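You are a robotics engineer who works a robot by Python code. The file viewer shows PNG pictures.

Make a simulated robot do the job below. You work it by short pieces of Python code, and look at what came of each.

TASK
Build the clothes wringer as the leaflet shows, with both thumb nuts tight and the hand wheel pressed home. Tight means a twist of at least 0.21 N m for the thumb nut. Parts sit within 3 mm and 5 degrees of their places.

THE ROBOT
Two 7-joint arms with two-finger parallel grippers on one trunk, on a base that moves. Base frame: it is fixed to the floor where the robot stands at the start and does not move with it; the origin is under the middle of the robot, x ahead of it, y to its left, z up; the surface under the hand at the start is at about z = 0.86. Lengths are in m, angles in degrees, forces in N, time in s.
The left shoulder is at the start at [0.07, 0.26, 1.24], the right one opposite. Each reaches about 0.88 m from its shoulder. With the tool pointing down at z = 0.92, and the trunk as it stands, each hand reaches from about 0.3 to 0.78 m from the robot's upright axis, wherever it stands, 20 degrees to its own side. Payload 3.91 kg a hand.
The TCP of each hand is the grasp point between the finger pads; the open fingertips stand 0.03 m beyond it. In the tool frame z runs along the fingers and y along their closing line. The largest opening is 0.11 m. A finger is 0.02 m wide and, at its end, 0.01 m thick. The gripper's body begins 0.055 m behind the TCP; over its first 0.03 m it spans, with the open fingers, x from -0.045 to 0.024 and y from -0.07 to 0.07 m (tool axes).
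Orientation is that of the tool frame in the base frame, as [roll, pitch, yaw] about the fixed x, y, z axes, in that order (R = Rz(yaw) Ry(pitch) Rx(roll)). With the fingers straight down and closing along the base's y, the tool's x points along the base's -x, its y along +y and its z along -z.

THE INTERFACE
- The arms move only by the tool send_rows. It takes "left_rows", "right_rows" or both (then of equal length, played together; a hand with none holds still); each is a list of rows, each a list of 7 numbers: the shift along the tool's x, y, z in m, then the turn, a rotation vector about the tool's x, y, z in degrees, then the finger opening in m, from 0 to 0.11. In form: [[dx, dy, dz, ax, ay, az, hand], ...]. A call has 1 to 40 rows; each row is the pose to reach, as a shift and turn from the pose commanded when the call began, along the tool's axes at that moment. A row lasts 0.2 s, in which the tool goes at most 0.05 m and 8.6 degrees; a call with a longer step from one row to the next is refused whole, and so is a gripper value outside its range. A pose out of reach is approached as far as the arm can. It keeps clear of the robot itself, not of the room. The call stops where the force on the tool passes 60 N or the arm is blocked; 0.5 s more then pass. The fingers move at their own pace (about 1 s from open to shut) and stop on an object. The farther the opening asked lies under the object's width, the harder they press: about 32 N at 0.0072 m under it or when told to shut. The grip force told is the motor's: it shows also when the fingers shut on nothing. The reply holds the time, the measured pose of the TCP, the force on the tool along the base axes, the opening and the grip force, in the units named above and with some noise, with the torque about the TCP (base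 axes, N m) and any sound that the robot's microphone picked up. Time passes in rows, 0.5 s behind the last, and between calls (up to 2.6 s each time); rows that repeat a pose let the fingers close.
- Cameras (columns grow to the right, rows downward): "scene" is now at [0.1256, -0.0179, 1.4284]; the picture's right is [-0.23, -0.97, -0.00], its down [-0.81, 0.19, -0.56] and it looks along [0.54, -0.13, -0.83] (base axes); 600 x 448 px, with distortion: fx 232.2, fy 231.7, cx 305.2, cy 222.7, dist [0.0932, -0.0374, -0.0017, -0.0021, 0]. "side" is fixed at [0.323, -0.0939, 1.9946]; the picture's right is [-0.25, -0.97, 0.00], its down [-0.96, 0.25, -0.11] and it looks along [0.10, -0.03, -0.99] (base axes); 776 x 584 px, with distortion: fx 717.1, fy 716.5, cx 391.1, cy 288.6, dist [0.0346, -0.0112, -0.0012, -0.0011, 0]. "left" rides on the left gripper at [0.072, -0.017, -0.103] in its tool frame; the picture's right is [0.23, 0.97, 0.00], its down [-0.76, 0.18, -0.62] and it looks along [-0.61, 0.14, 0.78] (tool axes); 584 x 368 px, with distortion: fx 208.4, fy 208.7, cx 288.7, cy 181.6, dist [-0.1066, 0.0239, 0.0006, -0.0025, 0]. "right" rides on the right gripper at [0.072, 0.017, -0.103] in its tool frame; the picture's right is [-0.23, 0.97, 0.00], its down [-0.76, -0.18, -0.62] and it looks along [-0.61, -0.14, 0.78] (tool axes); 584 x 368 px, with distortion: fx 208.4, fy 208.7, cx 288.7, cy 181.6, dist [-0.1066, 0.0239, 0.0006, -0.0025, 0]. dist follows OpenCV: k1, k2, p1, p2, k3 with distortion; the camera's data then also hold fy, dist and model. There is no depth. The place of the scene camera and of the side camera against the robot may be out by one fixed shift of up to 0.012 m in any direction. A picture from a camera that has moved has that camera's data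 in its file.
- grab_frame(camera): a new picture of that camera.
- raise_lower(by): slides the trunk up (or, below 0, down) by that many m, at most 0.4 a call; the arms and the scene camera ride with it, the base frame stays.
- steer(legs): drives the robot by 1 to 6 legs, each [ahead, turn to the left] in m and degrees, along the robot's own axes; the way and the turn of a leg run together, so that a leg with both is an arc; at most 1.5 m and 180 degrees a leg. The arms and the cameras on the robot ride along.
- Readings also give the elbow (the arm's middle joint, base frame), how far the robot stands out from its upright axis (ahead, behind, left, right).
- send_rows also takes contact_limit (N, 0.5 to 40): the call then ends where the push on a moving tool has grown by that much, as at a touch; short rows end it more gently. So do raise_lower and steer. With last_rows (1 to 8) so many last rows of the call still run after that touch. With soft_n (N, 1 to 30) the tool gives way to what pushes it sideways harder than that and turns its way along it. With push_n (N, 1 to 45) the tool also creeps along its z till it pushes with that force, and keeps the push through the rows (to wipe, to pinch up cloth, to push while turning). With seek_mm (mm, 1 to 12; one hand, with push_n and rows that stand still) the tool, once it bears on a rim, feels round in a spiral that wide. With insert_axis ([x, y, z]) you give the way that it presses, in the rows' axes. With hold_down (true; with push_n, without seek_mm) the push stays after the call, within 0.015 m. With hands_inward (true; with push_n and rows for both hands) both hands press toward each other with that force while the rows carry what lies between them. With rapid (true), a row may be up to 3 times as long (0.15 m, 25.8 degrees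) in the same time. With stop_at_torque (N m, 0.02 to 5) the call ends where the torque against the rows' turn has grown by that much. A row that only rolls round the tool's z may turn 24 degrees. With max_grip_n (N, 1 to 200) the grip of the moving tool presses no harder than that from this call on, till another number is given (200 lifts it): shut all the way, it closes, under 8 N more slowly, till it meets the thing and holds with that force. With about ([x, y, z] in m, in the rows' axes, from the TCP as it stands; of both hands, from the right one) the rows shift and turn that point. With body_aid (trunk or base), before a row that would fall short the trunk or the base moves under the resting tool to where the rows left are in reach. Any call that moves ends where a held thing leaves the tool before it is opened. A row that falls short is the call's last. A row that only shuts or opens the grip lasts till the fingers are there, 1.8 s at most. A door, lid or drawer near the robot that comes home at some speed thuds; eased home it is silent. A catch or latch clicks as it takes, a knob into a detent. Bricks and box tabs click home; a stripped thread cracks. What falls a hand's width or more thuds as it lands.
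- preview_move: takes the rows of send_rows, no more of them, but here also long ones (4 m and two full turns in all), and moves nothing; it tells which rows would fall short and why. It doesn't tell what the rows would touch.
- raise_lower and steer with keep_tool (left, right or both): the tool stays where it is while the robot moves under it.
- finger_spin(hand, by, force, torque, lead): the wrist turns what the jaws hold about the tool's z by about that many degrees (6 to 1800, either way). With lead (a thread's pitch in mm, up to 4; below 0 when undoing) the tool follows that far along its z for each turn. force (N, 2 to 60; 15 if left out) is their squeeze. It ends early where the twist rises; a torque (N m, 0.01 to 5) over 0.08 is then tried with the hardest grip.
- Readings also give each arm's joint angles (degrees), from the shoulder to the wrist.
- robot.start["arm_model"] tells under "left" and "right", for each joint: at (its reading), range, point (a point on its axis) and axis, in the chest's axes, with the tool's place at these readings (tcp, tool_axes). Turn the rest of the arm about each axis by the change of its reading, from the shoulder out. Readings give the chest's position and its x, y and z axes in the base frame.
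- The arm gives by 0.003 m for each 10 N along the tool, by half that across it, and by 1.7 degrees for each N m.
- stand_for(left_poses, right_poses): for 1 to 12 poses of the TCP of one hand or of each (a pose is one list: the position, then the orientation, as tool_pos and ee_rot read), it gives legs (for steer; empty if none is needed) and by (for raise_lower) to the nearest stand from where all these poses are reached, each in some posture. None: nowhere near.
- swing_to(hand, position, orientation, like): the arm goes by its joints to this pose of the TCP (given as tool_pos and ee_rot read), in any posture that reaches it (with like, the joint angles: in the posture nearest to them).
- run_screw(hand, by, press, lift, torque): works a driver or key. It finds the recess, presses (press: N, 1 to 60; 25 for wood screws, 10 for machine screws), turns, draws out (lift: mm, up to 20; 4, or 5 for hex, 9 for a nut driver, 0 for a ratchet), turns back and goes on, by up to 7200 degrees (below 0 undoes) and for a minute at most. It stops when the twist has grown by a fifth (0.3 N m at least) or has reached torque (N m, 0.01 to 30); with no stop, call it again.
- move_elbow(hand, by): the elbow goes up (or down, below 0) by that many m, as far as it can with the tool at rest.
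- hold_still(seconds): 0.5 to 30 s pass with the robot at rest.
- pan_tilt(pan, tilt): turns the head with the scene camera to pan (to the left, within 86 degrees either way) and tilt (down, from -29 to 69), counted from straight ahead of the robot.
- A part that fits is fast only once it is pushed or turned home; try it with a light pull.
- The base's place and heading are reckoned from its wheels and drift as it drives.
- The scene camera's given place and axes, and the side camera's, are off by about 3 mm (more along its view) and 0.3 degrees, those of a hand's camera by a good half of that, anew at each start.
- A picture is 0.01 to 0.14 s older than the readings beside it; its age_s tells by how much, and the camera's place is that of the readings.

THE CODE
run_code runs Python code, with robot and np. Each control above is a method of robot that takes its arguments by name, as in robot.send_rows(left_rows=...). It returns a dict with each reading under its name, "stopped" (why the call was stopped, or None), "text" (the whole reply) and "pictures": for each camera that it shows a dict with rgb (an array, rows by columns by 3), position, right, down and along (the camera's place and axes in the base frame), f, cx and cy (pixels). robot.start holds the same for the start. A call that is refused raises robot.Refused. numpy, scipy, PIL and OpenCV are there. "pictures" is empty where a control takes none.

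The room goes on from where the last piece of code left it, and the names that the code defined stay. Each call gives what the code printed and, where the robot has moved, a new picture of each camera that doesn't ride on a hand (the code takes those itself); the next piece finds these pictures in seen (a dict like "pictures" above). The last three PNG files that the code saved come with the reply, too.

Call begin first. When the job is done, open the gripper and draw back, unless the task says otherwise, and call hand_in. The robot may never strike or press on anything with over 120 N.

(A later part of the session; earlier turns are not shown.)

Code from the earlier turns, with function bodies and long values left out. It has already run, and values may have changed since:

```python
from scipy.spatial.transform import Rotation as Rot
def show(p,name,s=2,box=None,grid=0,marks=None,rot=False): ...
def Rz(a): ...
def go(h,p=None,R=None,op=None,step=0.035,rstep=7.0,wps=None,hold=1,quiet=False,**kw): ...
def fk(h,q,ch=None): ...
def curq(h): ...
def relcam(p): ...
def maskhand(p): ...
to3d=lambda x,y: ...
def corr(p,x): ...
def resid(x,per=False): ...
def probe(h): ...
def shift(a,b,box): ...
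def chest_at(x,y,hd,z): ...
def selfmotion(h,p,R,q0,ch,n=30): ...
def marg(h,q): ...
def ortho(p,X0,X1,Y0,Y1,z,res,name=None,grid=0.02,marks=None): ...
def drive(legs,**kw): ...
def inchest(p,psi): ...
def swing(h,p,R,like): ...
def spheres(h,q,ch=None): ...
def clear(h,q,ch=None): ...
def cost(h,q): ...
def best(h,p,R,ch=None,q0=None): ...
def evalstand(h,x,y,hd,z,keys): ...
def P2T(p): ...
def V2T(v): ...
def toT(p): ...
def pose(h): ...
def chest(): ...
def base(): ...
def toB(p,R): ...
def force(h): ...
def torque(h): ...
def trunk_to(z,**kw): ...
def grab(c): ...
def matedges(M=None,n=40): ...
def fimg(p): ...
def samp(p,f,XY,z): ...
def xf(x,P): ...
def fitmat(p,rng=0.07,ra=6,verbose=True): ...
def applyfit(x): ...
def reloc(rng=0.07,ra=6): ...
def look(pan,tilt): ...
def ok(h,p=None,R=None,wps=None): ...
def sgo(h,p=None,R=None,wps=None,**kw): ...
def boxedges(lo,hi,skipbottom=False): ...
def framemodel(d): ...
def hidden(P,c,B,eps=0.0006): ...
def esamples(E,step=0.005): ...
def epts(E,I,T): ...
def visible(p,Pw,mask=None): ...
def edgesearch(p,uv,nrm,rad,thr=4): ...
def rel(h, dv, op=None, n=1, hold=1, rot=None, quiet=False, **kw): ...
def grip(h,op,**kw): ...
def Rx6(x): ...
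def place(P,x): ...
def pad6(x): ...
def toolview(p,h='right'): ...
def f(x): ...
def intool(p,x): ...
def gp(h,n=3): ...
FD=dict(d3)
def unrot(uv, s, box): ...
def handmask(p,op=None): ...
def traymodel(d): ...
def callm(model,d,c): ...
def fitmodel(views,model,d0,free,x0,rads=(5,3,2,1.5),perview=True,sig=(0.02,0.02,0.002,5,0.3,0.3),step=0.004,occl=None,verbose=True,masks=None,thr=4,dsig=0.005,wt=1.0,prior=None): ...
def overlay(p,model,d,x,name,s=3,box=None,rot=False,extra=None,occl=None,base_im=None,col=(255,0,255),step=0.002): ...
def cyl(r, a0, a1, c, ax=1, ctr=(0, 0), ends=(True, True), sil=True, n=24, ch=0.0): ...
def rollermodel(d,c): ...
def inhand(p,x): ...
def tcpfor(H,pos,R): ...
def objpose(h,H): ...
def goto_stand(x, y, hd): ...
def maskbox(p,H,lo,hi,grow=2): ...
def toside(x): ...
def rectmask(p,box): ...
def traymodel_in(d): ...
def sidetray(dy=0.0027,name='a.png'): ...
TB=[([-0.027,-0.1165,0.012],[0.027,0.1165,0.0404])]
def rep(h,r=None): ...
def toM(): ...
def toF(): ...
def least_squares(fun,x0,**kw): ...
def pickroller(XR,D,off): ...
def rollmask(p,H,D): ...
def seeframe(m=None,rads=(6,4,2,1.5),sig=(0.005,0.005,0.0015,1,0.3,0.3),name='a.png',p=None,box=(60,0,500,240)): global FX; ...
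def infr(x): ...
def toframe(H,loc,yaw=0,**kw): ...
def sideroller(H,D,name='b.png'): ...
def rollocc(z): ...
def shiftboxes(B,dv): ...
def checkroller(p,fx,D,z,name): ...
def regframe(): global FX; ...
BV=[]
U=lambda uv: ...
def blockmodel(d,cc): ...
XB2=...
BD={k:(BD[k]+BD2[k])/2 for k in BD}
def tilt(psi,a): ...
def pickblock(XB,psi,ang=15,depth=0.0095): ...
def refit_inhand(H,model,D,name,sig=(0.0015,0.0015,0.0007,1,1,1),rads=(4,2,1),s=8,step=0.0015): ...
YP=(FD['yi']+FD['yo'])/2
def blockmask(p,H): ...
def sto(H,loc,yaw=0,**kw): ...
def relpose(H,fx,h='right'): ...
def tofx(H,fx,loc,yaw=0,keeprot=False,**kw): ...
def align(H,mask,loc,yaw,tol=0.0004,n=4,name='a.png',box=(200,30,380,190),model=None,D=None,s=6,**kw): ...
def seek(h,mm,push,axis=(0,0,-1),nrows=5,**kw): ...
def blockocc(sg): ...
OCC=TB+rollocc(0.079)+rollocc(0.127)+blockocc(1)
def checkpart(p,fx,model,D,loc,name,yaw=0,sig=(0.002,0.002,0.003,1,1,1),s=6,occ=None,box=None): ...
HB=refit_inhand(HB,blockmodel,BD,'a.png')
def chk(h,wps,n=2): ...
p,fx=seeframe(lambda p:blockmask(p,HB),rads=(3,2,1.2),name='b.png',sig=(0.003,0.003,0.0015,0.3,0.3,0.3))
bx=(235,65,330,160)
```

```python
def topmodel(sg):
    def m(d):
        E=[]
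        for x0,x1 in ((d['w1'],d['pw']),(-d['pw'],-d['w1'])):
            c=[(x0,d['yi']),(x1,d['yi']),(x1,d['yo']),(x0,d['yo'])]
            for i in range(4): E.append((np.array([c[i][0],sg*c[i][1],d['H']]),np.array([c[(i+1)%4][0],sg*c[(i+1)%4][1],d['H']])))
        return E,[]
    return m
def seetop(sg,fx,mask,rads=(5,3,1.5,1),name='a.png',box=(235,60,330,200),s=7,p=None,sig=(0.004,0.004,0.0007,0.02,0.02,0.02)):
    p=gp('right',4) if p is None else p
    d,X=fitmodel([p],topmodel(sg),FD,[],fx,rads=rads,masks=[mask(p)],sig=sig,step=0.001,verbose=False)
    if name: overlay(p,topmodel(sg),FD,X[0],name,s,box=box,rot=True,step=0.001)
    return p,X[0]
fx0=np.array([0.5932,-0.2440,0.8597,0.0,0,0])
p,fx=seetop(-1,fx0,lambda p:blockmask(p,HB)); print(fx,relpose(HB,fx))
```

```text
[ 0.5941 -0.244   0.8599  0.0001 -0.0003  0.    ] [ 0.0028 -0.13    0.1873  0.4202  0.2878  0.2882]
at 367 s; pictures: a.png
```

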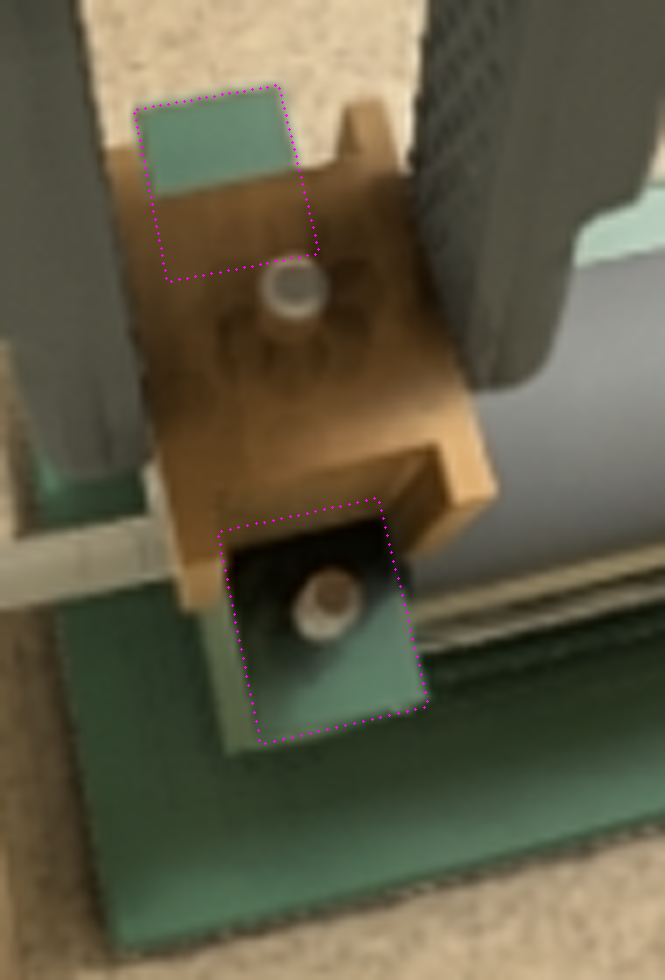

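```python
def align2(H,sg,fx,mask,loc,tol=0.0005,n=4,gain=0.85,**kw):
    for i in range(n):
        p,fx=seetop(sg,fx,mask,**kw); rp=relpose(H,fx); e=rp[:3]-np.array(loc); print('  err mm',np.round(e*1000,2),'ang',np.round(rp[3:],2))
        if np.abs(e[:2]).max()<tol or i==n-1: break
        rel('right',-gain*(Rx6(fx)@e),hold=2,quiet=True)
    return p,fx,e
p,fx,e=align2(HB,-1,fx,lambda p:blockmask(p,HB),[0,-YP,0.187])
assert np.abs(e[:2]).max()<0.001
r=seek('right',2,5)
p,fx=seetop(-1,fx,lambda p:blockmask(p,HB),name='b.png',box=(225,40,340,220)); print(relpose(HB,fx))
```

```text
err mm [ 2.72 -0.7   0.17] ang [0.42 0.29 0.29]
  err mm [ 0.87  0.55 -0.26] ang [0.42 0.29 0.29]
  err mm [-0.38 -0.44 -0.88] ang [0.42 0.29 0.29]
[r] p=[ 0.5857 -0.3728  1.0435] z=[ 0.247  0.004 -0.969] x=[ 0.969 -0.006  0.247] F=[-0.8  2.2  1.3] T=[ 0.    0.02 -0.08] op=0.029 gf=32.0 el=[ 0.28 -0.34  1.32] q=[ 123   44 -131   75  -64   23  -72] {'wall': 0.029} STOP:stopped in row 5 (right hand): it sank and bears again, or is held from two sides; the commanded pose is now t the right tool went since the first touch: [0.0003, -0.0004, 0.0001]
[ 0.0003 -0.1293  0.1254 -0.1797  0.2875  0.1886]
at 381 s; pictures: scene, side, a.png, b.png
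```

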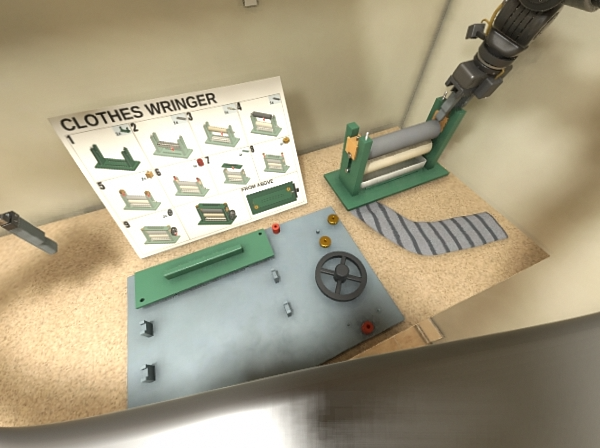

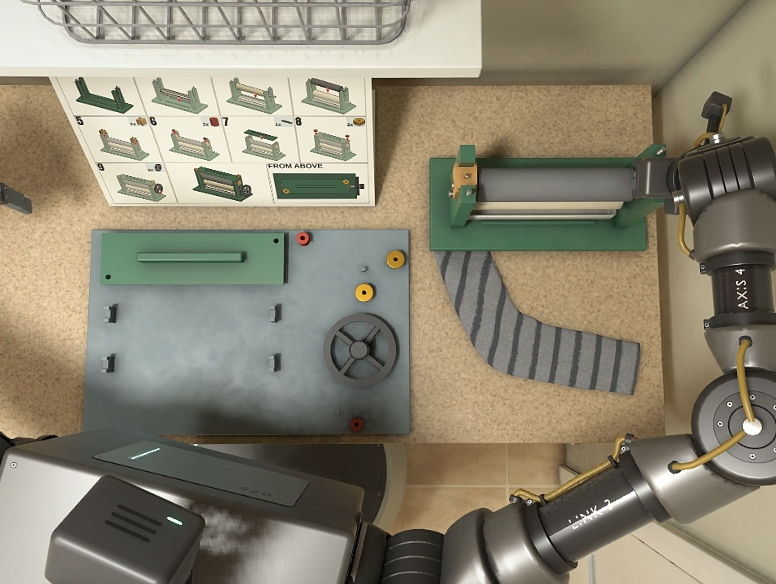

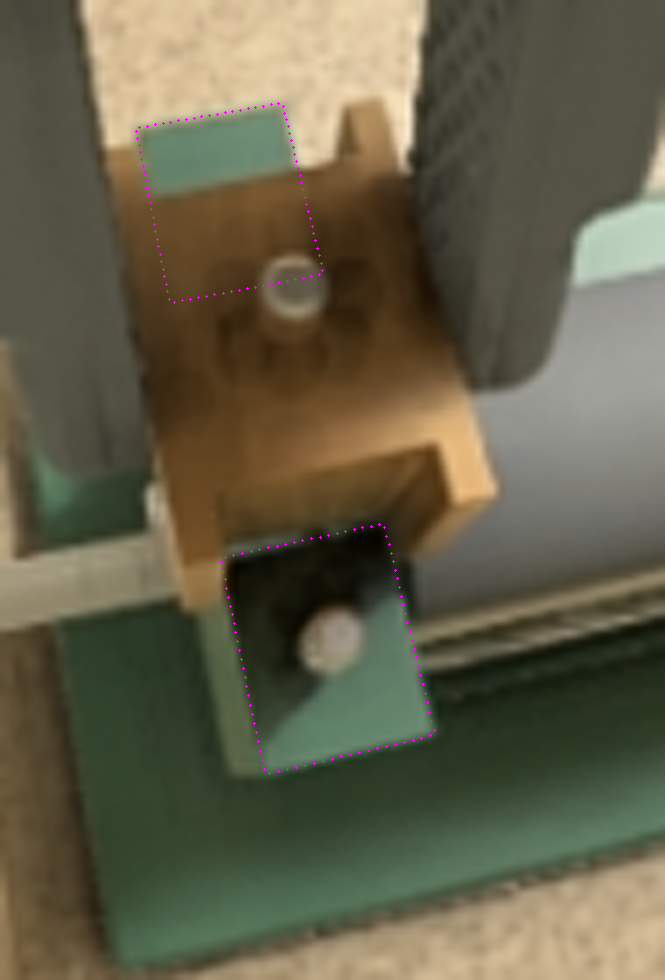

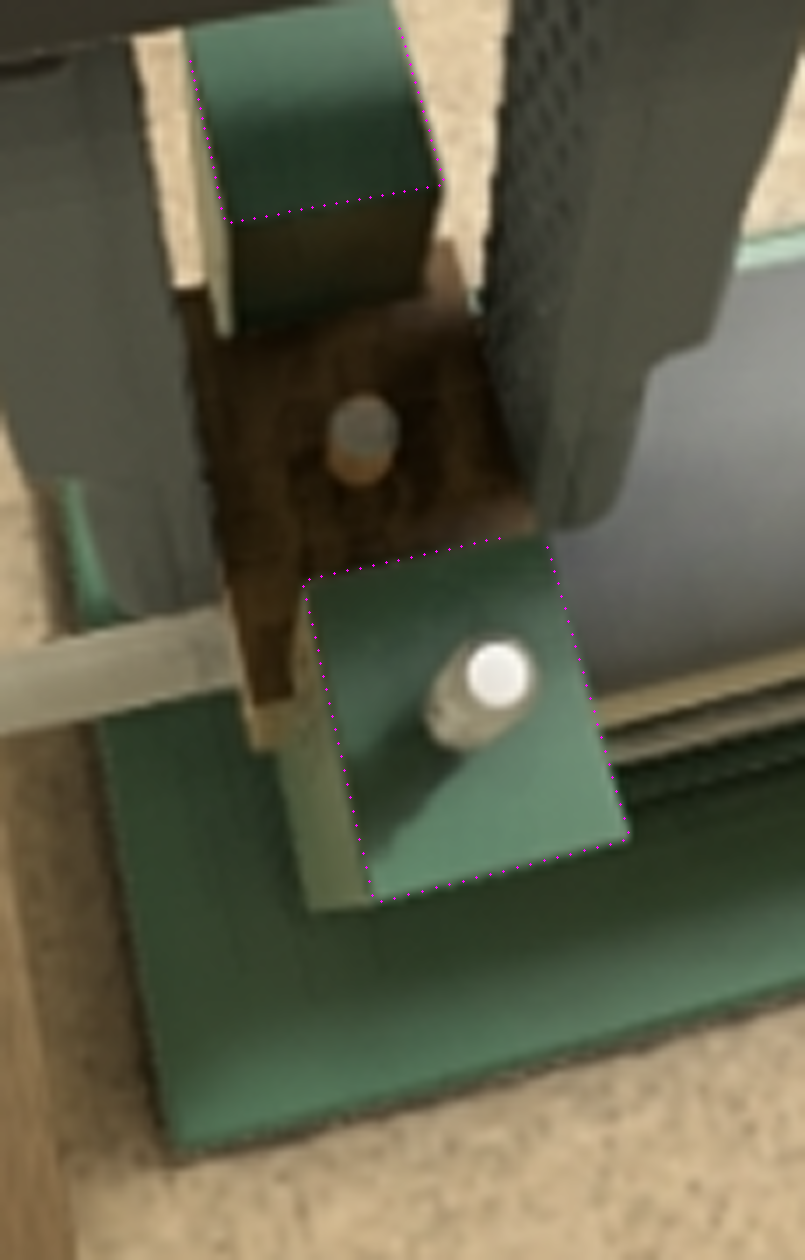

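```python
grip('right',0.045)
rel('right',[0,0,0.06],n=4,hold=0,contact_limit=5)
OCC=TB+rollocc(0.079)+rollocc(0.127)+blockocc(1)+blockocc(-1)
sgo('right',wps=[([0.56,-0.26,1.125],tilt(175,15)),([0.50,-0.13,1.12],tilt(130,15)),([0.49,0.02,1.04],tilt(95,15))],op=0.04)
sgo('right',[0.535,0.125,0.96],tilt(90,15),hold=2)
def bufmodel(d,c):
    E=cyl(d['r'],0,d['h'],c,ax=2,n=20)+cyl(d['ri'],0,d['h'],np.array([c[0],c[1],c[2]]),ax=2,ends=(False,True),sil=False,n=12)
    return E,[]
UD=dict(r=0.01,h=0.022,ri=0.0035)
U1=gp('right',4)
d,X=fitmodel(BV+[U1],bufmodel,UD,['r','h','ri'],[0.5375,0.1257,0.8665,0],rads=(3,2),perview=False,sig=(0.003,0.003,0.001,.01,0.01,0.01),step=0.0015)
UD,XU=fitmodel(BV+[U1],bufmodel,d,['r','h','ri'],X[0],rads=(2,1.2,1),sig=(0.001,0.001,0.0007,.01,0.01,0.01),step=0.0015)
overlay(U1,bufmodel,UD,XU[3],'a.png',12,rot=True,step=0.001); overlay(BV[0],bufmodel,UD,XU[0],'b.png',12,rot=True,step=0.001);
```

```text
[r] p=[ 0.5876 -0.3731  1.0438] z=[ 0.247  0.004 -0.969] x=[ 0.969 -0.006  0.247] F=[-0.4  0.7 -0.3] T=[0.03 0.01 0.02] op=0.0451 gf=0.1 el=[ 0.28 -0.34  1.32] q=[ 123   44 -131   75  -64   23  -73] {'wall': 0.029}  
[r] p=[ 0.5863 -0.3739  1.103 ] z=[ 0.245  0.004 -0.969] x=[ 0.969 -0.006  0.245] F=[ 0.2  0.3 -0.5] T=[ 0.03 -0.02  0.01] op=0.0451 gf=0.0 el=[ 0.28 -0.33  1.35] q=[ 127   42 -129   70  -72   27  -77] {'wall': 0.03}  
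[r] p=[0.4918 0.0205 1.0407] z=[ 0.024 -0.256 -0.966] x=[ 0.084 -0.963  0.257] F=[-0.1  0.7  0.3] T=[ 0.01 -0.01  0.01] op=0.0402 gf=0.0 el=[ 0.4  -0.11  1.4 ] q=[ 128    3 -115  116  -70   25   86]   
[r] p=[0.5324 0.1255 0.9575] z=[-0.006 -0.259 -0.966] x=[-0.002 -0.966  0.259] F=[-0.6 -0.4 -0.2] T=[ 0.01  0.04 -0.01] op=0.0402 gf=0.1 el=[ 0.44 -0.    1.33] q=[ 117  -15 -118   96  -69   24   91]   
{'r': 9.2, 'h': 22.3, 'ri': 3.4} n [70, 69, 69, 68] mad 0.51 [[ 0.537   0.1246  0.8671  0.      0.     -0.    ]]
{'r': 9.4, 'h': 21.1, 'ri': 3.5} n [70, 68, 67, 67] mad 0.17 
[[ 0.5376  0.1252  0.8674  0.      0.     -0.    ]
 [ 0.5382  0.1251  0.8674  0.      0.0001 -0.    ]
 [ 0.5367  0.1259  0.8673  0.      0.     -0.    ]
 [ 0.5368  0.1245  0.8671  0.      0.0001 -0.    ]]
at 391 s; pictures: scene, side, a.png, b.png
```

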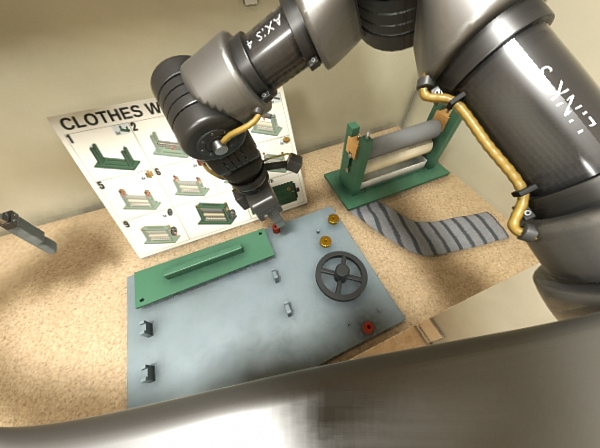

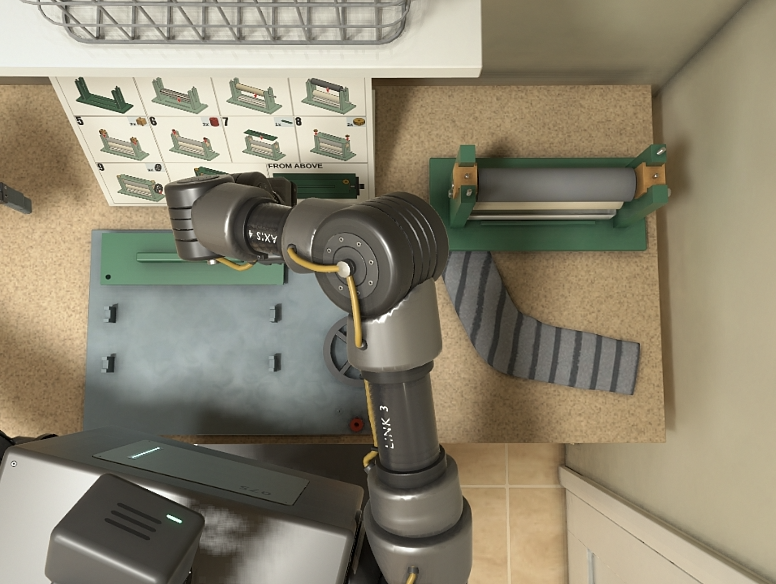

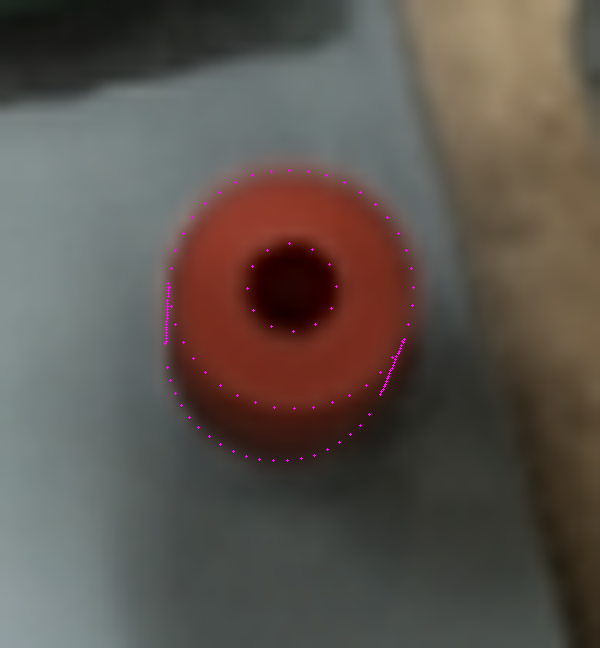

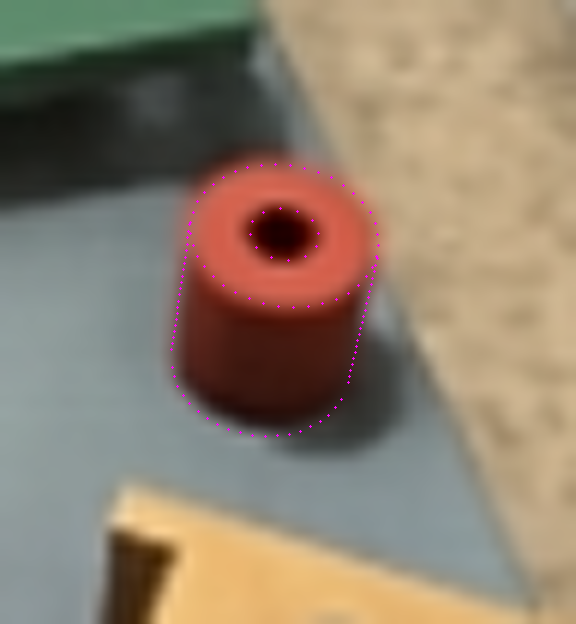

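```python
UD=dict(r=0.0096,h=0.0203,ri=0.0035)
def pickround(XU,D,model,psi,ang,depth,op):
    XU=XU.copy(); R=tilt(psi,ang)
    p=place([0,0,D['h']-depth],XU)-0.03*R[:,2]
    r=go('right',p+[0,0,0.02],R,op=op,contact_limit=5,hold=2); assert not r['stopped']
    v=gp('right'); d,X=fitmodel([v],model,D,[],XU,rads=(4,2,1),sig=(0.003,0.003,0.0005,.01,.01,.01),step=0.001); XU=X[0].copy()
    p=place([0,0,D['h']-depth],XU)-0.03*R[:,2]
    r=go('right',p,R,contact_limit=5,hold=2); assert not r['stopped']
    grip('right',0.0); pg=pose('right'); H=(pg[1].T@(XU[:3]-pg[0]),pg[1].T@Rz(psi))
    H[0][1]=0
    rel('right',[0,0,0.04],n=4,hold=3)
    return H
xu=XU[3].copy(); xu[2]=0.868
HU=pickround(xu,UD,bufmodel,90,15,0.011,0.034)
HU=refit_inhand(HU,bufmodel,UD,'a.png',sig=(0.0015,0.0015,0.0005,.01,0.5,0.5),s=12,step=0.001)
```

```text
[r] p=[0.5366 0.1318 0.927 ] z=[ 0.005 -0.259 -0.966] x=[ 0.006 -0.966  0.259] F=[-0.  -0.3 -0.6] T=[-0.03 -0.02  0.02] op=0.0343 gf=0.1 el=[0.45 0.01 1.31] q=[ 113  -17 -120   93  -68   21   90]   
{} n [130] mad 0.25 [[ 0.5373  0.1249  0.8677  0.      0.0001 -0.    ]]
[r] p=[0.5365 0.1334 0.9074] z=[-0.001 -0.262 -0.965] x=[-0.002 -0.965  0.262] F=[-0.2 -0.3 -0.2] T=[-0.    0.01  0.01] op=0.0343 gf=0.0 el=[0.46 0.01 1.29] q=[ 110  -18 -121   92  -68   19   91]   
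[r] p=[0.5364 0.1324 0.9061] z=[-0.001 -0.262 -0.965] x=[-0.002 -0.965  0.262] F=[ 0.7 -0.3  0.9] T=[-0.01  0.02 -0.02] op=0.017 gf=31.3 el=[0.46 0.01 1.29] q=[ 110  -18 -121   92  -68   19   91]   
[r] p=[0.5378 0.1324 0.9466] z=[-0.001 -0.262 -0.965] x=[-0.002 -0.965  0.262] F=[-0.1  0.5 -0.6] T=[0.01 0.   0.02] op=0.017 gf=32.4 el=[0.45 0.01 1.32] q=[ 115  -16 -119   93  -69   23   90]   
{} n [58] mad 0.24 [[ 0.5374  0.1251  0.9082 90.      0.067  -0.0351]]
in hand [-0.0029  0.0004  0.039 ] change [-0.0004  0.0001 -0.0001 -0.      0.067  -0.0351]
at 397 s; pictures: scene, side, a.png
```

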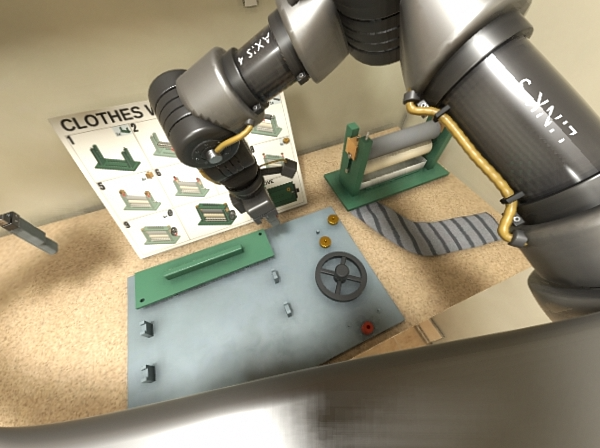

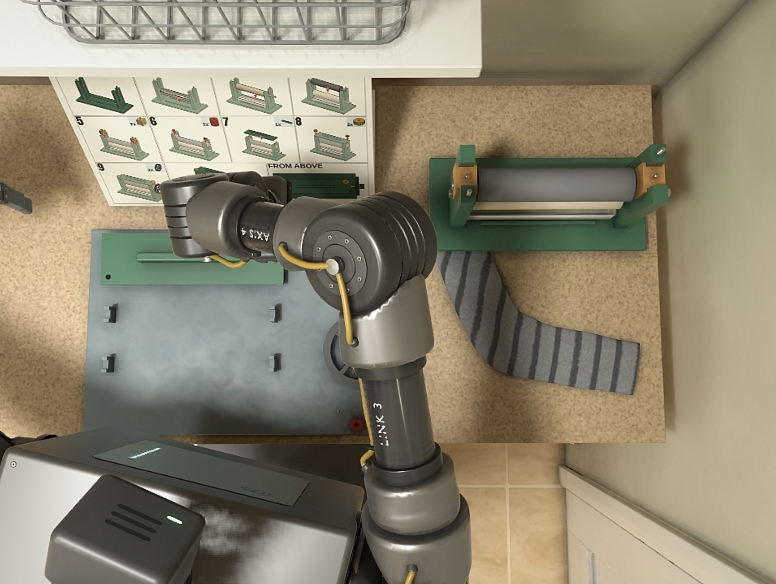

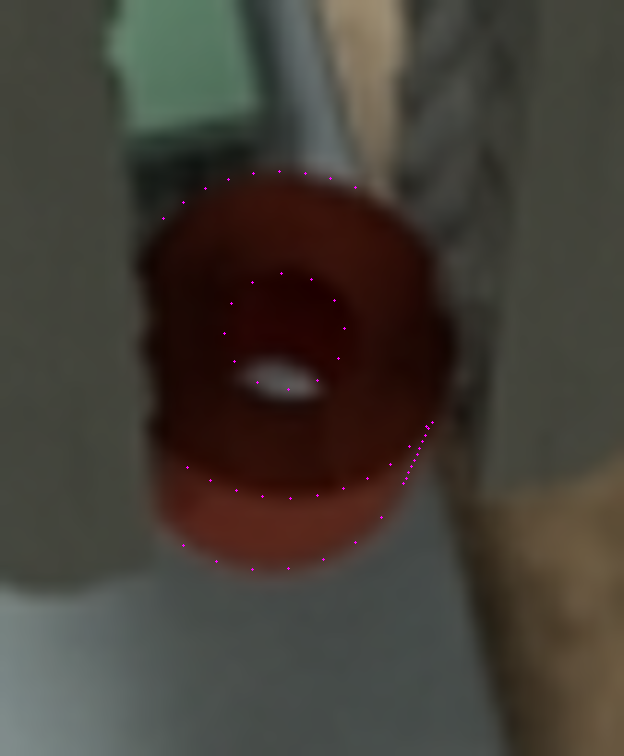

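```python
HU[0][1]=0
def bufmask(p,H): return maskbox(p,H,[-0.01,-0.01,0],[0.01,0.01,0.021],1)
def pinmodel(d,c): return cyl(d['r'],-d['h'],0,c,ax=2,n=12,ends=(False,True)),[]
PD=dict(r=0.0029,h=0.009)
def seepin(p,fx,loc,name='b.png',D=PD,rads=(3,2,1)):
    x0=np.r_[place(loc,fx),0,0,0]
    d,X=fitmodel([p],pinmodel,D,[],x0,rads=rads,sig=(0.001,0.001,0.0002,.01,.01,.01),step=0.0007,verbose=False)
    l=Rx6(fx).T@(X[0][:3]-fx[:3]); print('pin in frame',l)
    if name: overlay(p,pinmodel,D,X[0],name,14,rot=True,step=0.001)
    return l
sgo('right',wps=[([0.50,0.08,1.04],None),([0.48,-0.10,1.10],tilt(140,15))])
sto(HU,[-0.03,0.06,0.21],180)
sto(HU,[0,0.098,0.197],180,hold=2)
FX=np.array([0.594,-0.243,0.8597,0.0,0,0])
p,fx=seetop(1,FX,lambda p:bufmask(p,HU),rads=(6,4,2,1),box=(190,50,330,200)); print(fx,relpose(HU,fx))
pin=seepin(p,fx,[0,YP,0.1745])
```

```text
[r] p=[ 0.4813 -0.1007  1.1007] z=[ 0.203 -0.164 -0.965] x=[ 0.739 -0.621  0.261] F=[-0.9  0.6 -0.6] T=[ 0.01 -0.03  0.  ] op=0.017 gf=31.9 el=[ 0.29 -0.24  1.44] q=[ 139   27 -120  127  -67   18   30]   
[r] p=[ 0.5557 -0.1827  1.1086] z=[ 0.26   0.002 -0.965] x=[0.965 0.008 0.261] F=[-0.4 -0.1  0. ] T=[-0.02 -0.04  0.04] op=0.017 gf=32.4 el=[ 0.27 -0.3   1.39] q=[ 135   37 -125  107  -64   20  -37]   
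[r] p=[ 0.5852 -0.1464  1.0943] z=[ 0.259  0.003 -0.966] x=[0.966 0.004 0.259] F=[0.4 0.4 0. ] T=[ 0.04 -0.02 -0.01] op=0.017 gf=31.7 el=[ 0.31 -0.27  1.39] q=[ 130   31 -123  103  -63   18  -33]   
[ 0.5934 -0.2444  0.8599 -0.0003  0.0006 -0.0001] [  -0.001     0.0981    0.1959 -179.5736   -0.0295   -0.2349]
pin in frame [-0.0005  0.1288  0.1745]
at 404 s; pictures: scene, side, a.png, b.png
```

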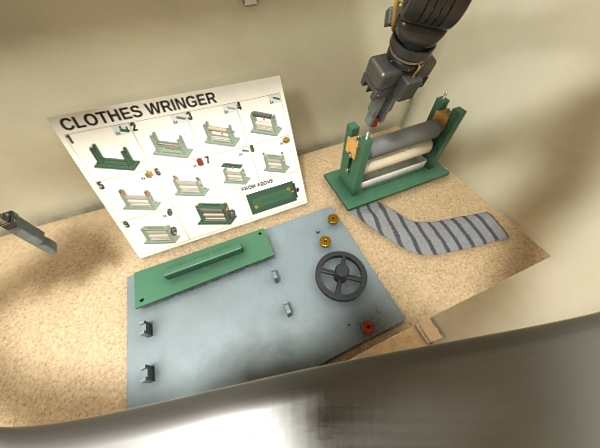

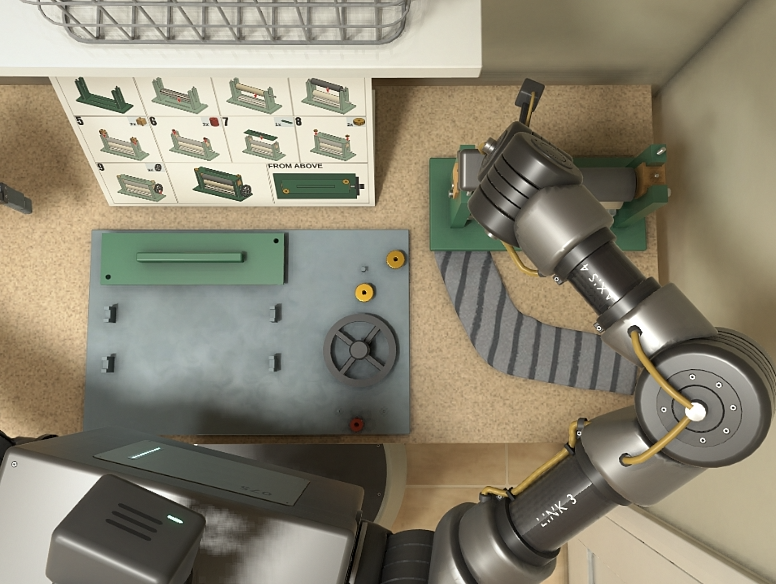

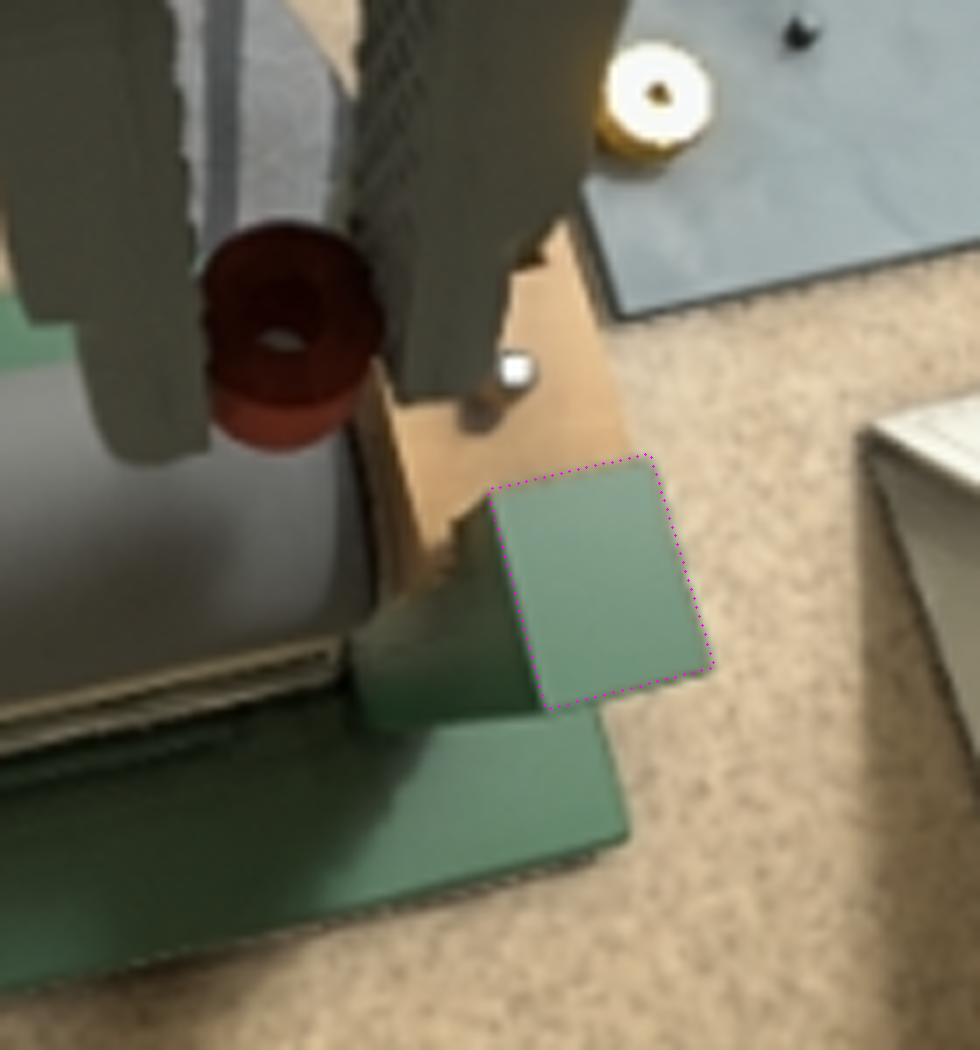

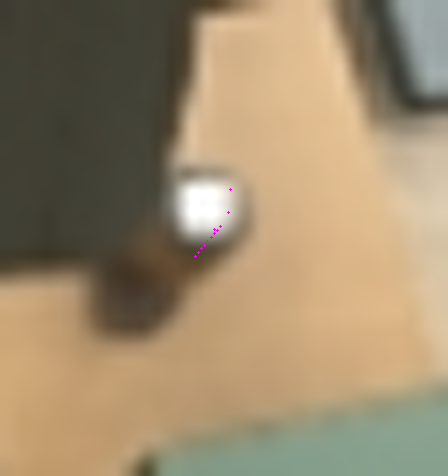

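```python
import inspect, time
print(HU, fx, FX)
rep('right')
p=gp('right'); show(p,'cur.png',2)
```

```text
(array([-0.0029,  0.    ,  0.039 ]), array([[-0.9649,  0.0027,  0.2628],
       [ 0.0025,  1.    , -0.0012],
       [-0.2628, -0.0005, -0.9649]])) [ 0.5934 -0.2444  0.8599 -0.0003  0.0006 -0.0001] [ 0.594  -0.243   0.8597  0.      0.      0.    ]
[r] p=[ 0.5852 -0.1464  1.0943] z=[ 0.259  0.003 -0.966] x=[0.966 0.004 0.259] F=[0.4 0.4 0. ] T=[ 0.04 -0.02 -0.01] op=0.017 gf=31.7 el=[ 0.31 -0.27  1.39] q=[ 130   31 -123  103  -63   18  -33]
at 404 s; pictures: cur.png
```

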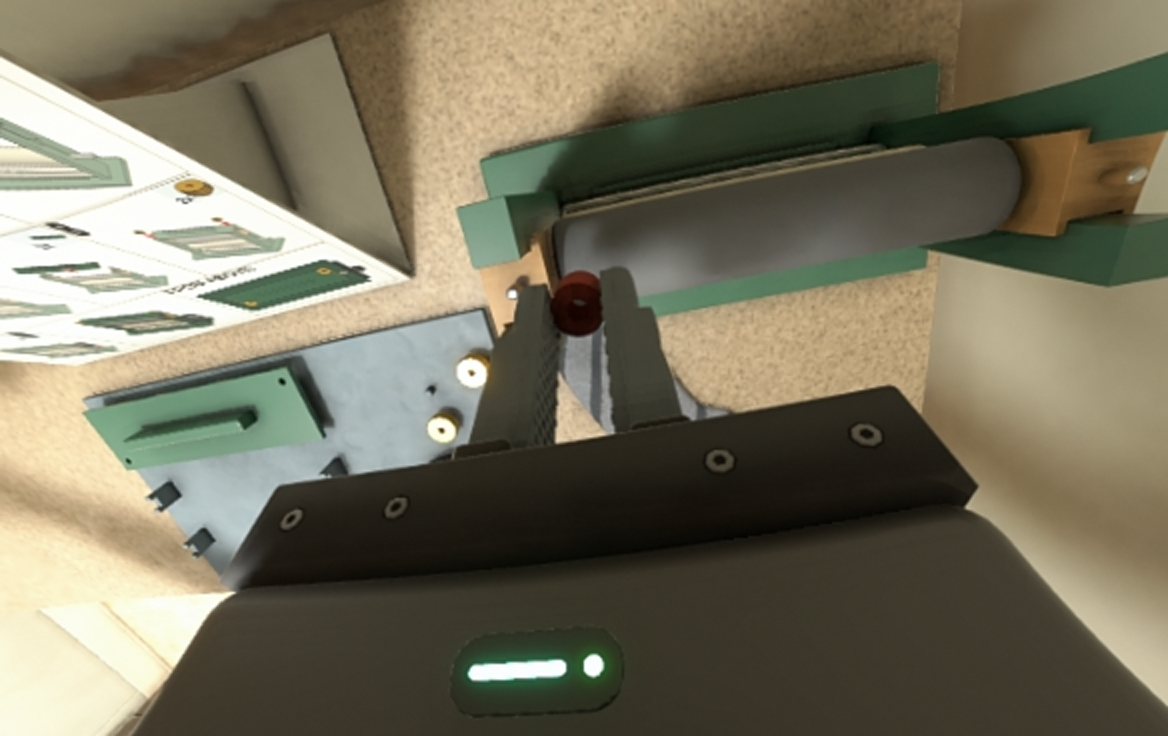

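```python
print(FD,BD,UD,PD)
r=tofx(HU,fx,[0,YP,0.195],180,contact_limit=4,hold=2)
p,fx,e=align2(HU,1,fx,lambda p:bufmask(p,HU),[0,YP,0.195])
print(fx)
r=tofx(HU,fx,[0,YP,0.178],180,contact_limit=4,hold=2)
p,fx,e=align2(HU,1,fx,lambda p:bufmask(p,HU),[0,YP,0.178],name='b.png')
print(fx)
```

```text
{'bx': 0.07517974171772138, 'by': 0.17077266596708152, 'bz': 0.012, 'pw': 0.0402083003197387, 'yi': 0.11940264246674144, 'yo': 0.13909865668806418, 'H': 0.18647608723740722, 'w1': 0.01585130146137232, 'w2': 0.006770262778602648, 'z1': 0.1266364290443304, 'z2': 0.072129632816661, 'sx': 0.028, 'sh': 0.02, 'rx': 0.031, 'ry': 0.09} {'a': 0.02115354116923926, 'b': 0.015065150222974577, 'c': 0.015142619862612536, 'g': 0.010712091352749977, 'h': 0.03823022661776779} {'r': 0.0096, 'h': 0.0203, 'ri': 0.0035} {'r': 0.0029, 'h': 0.009}
[r] p=[ 0.5852 -0.1164  1.0925] z=[ 0.261 -0.001 -0.965] x=[ 0.965 -0.004  0.261] F=[-0.3 -0.7  0.3] T=[ 0.02 -0.01 -0.02] op=0.017 gf=32.1 el=[ 0.33 -0.26  1.39] q=[ 130   28 -121  105  -63   18  -28] {'shelf': 0.048}  
  err mm [-1.57  0.04 -1.27] ang [179.9    0.07  -0.13]
  err mm [ 0.43 -0.73 -0.54] ang [179.9    0.07  -0.13]
  err mm [ 0.6  -0.6   0.22] ang [179.9    0.07  -0.13]
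  err mm [-0.07 -0.1   0.24] ang [179.91   0.07  -0.13]
[ 0.5945 -0.2462  0.8609 -0.0064  0.0027  0.001 ]
[r] p=[ 0.5884 -0.1146  1.0792] z=[ 0.267  0.001 -0.964] x=[ 0.964 -0.004  0.267] F=[-0.  -0.3  0.4] T=[-0.04  0.02  0.  ] op=0.017 gf=31.9 el=[ 0.33 -0.26  1.38] q=[ 128   28 -121  105  -62   16  -28]   
  err mm [1.16 1.5  1.38] ang [179.93  -0.02   0.27]
  err mm [ 0.23 -0.24 -0.84] ang [179.96  -0.12   0.27]
[ 0.5946 -0.245   0.8615 -0.0091  0.0039  0.0011]
at 410 s; pictures: scene, side, a.png, b.png
```

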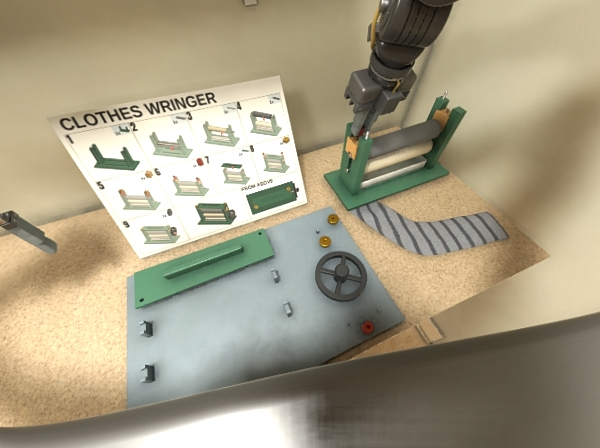

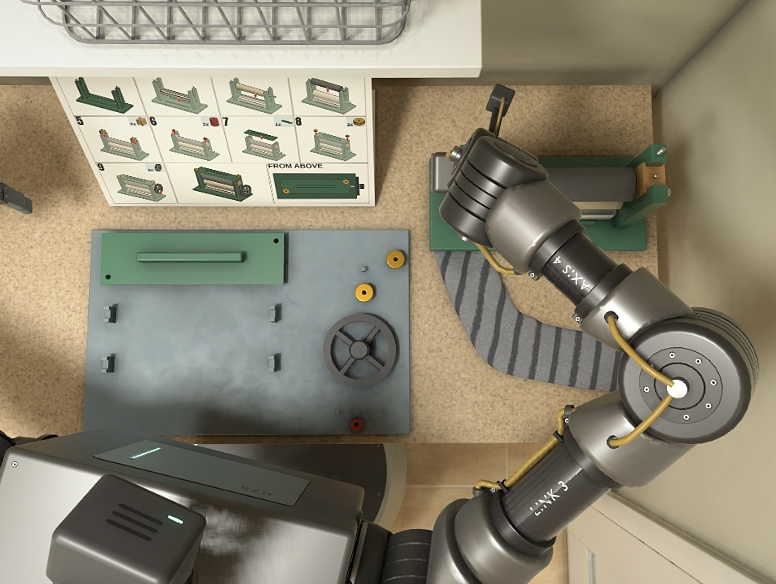

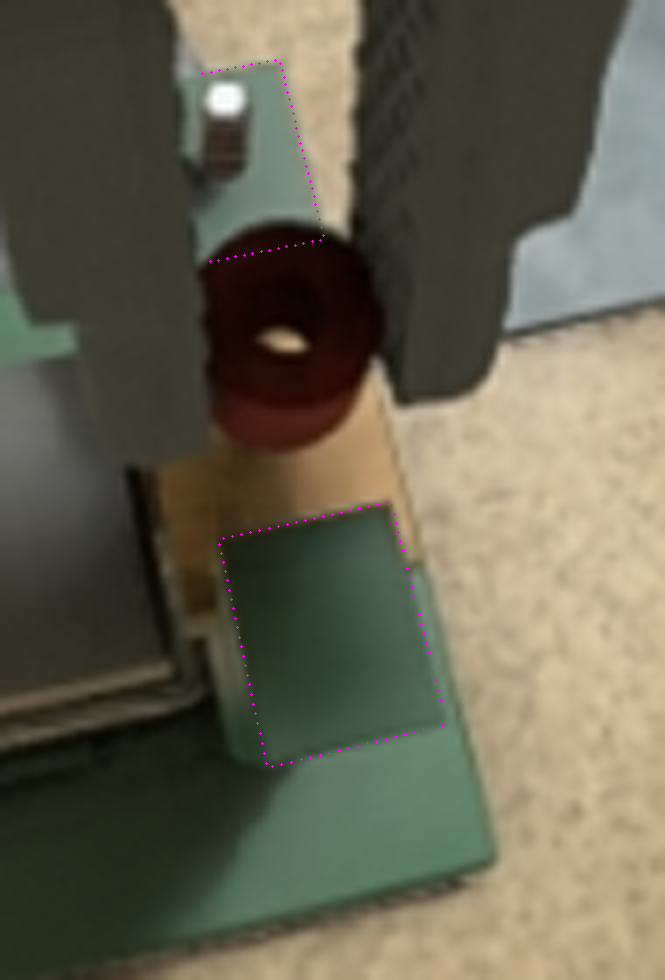

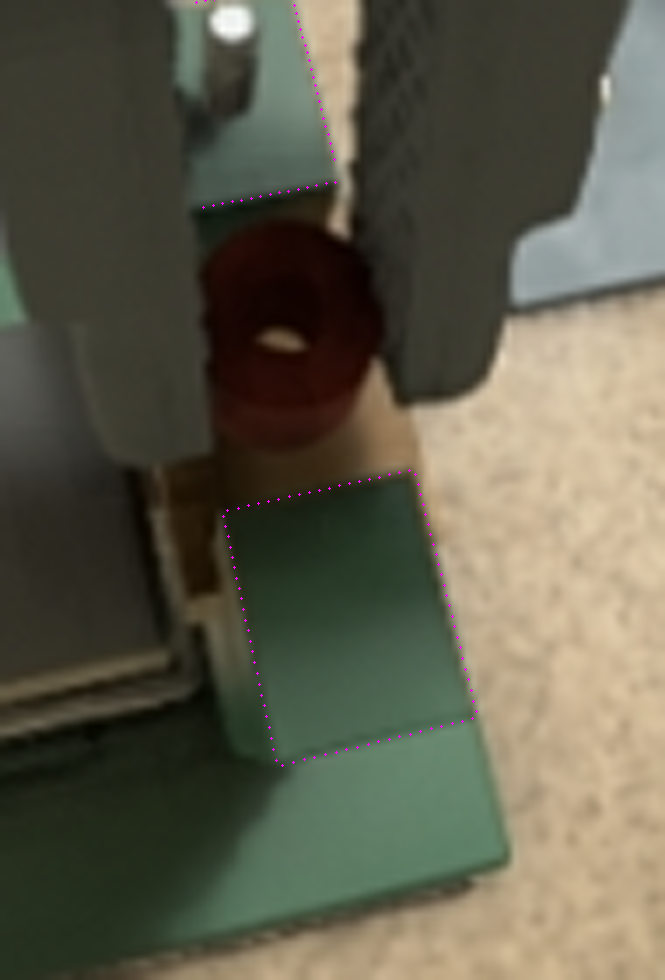

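```python
r=seek('right',2,5); print(r['text'][:600])
p,fx2=seetop(1,fx,lambda p:bufmask(p,HU)); print(relpose(HU,fx2), relpose(HU,fx))
```

```text
[r] p=[ 0.5866 -0.1158  1.0649] z=[ 0.272  0.001 -0.962] x=[0.962 0.003 0.272] F=[ 0.4 -0.3  4.9] T=[-0.06 -0.07  0.04] op=0.017 gf=32.3 el=[ 0.34 -0.26  1.37] q=[ 125   29 -118  106  -64   12  -28]   the right tool went since the first touch: [-0.0004, 0.0013, -0.0001]
time_s: 427.7
left_tool_pos: [0.6339, 0.3868, 1.0395]
left_ee_rot: [-179.8, 0.1, -8.5]
left_force: [0.4, 0.3, 0.5]
left_mean force: [0.06, 0.0, 0.0]
left_ft_torque: [0.01, -0.02, 0.0]
left_opening: 0.11
left_gripper_force: 0.0
left_joint angles: [145.9, 62.5, -135.5, 131.5, -79.9, 21.3, -8.6]
left_elbow: [0.5632, 0.617, 1.328]
right_tool_pos: [0.5007, -0.2616, 1.0649]
right_ee_rot: [180.0, -15.8, -14.4]
right_force: [0.3, -0.4, 4.9]
right_mean force: [-0.66, -0.55, 4.51]
right_ft_torque: [-0.07, -0.05, 0.04]
right_opening: 0.017
right_gripper_force: 32.3
right_joint angles: [125.0, 29.2, -118.
[  -0.0007    0.1307    0.1646 -179.6895    0.0732    0.5661] [  -0.0003    0.1293    0.165  -179.6916    0.0724    0.566 ]
at 428 s; pictures: scene, side, a.png
```

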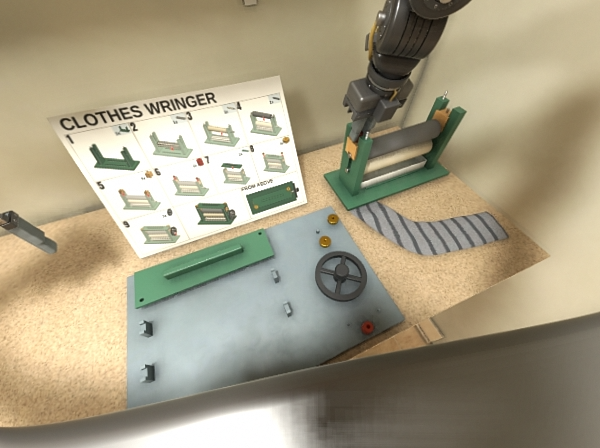

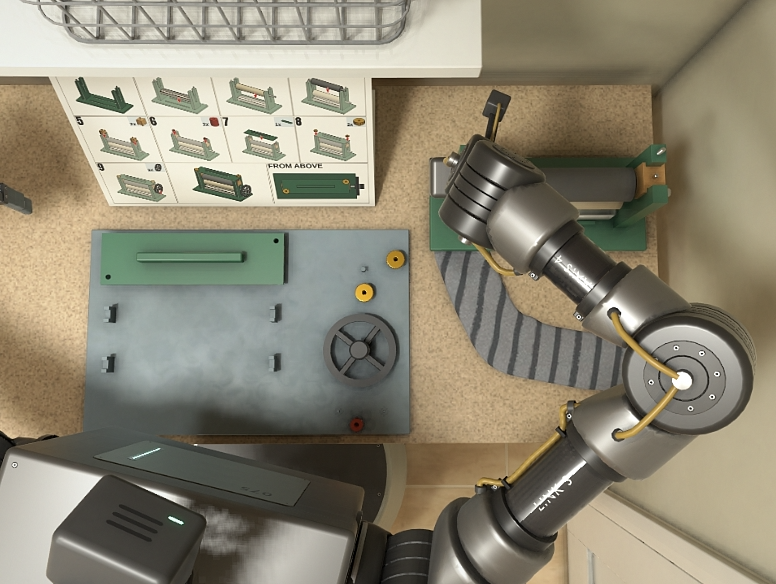

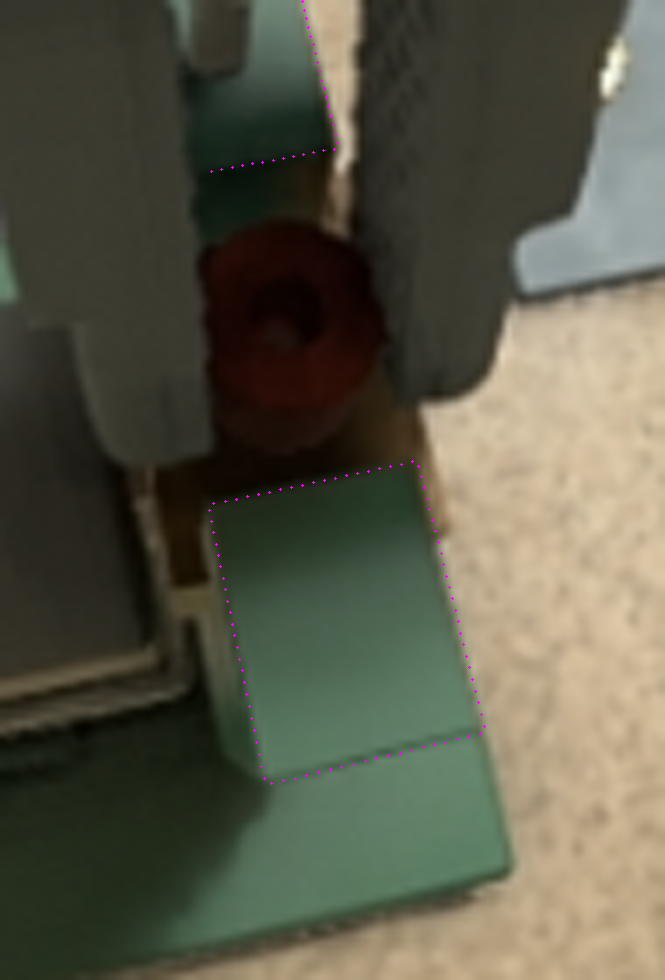

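```python
grip('right',0.034)
r=rel('right',[0,0,0.035],n=4,hold=2,contact_limit=5)
p=gp('right',4); show(p,'a.png',6,box=(220,60,350,200),rot=True)
r=rel('right',[0,0,0.025],n=2,hold=1)
r=sto(HU,[0,-YP+0.035,0.215],180,hold=2)
p=gp('right',4); show(p,'b.png',2)
```

```text
[r] p=[ 0.5869 -0.1159  1.0649] z=[ 0.271  0.001 -0.963] x=[0.963 0.004 0.271] F=[0.2 0.5 0.8] T=[-0.02  0.03 -0.01] op=0.0342 gf=0.0 el=[ 0.34 -0.26  1.37] q=[ 125   29 -118  106  -64   12  -28]   
[r] p=[ 0.587  -0.1139  1.0965] z=[ 0.261  0.    -0.965] x=[ 0.965 -0.006  0.261] F=[0.4 0.1 0.5] T=[0.02 0.01 0.  ] op=0.0342 gf=0.1 el=[ 0.33 -0.26  1.38] q=[ 128   29 -117  104  -67   17  -29] {'shelf': 0.044}  
[r] p=[ 0.5861 -0.1135  1.1223] z=[ 0.266  0.    -0.964] x=[ 0.964 -0.006  0.266] F=[-0.  -0.2 -0.2] T=[-0.03  0.    0.01] op=0.0342 gf=0.2 el=[ 0.32 -0.26  1.39] q=[ 130   28 -116  102  -68   20  -30] {'shelf': 0.034}  
[r] p=[ 0.5857 -0.3394  1.112 ] z=[ 0.262  0.    -0.965] x=[ 0.965 -0.006  0.262] F=[-0.   0.1 -0.8] T=[-0.01  0.02  0.02] op=0.0342 gf=0.1 el=[ 0.27 -0.32  1.36] q=[ 131   41 -131   79  -68   26  -68]
at 434 s; pictures: scene, side, a.png, b.png
```

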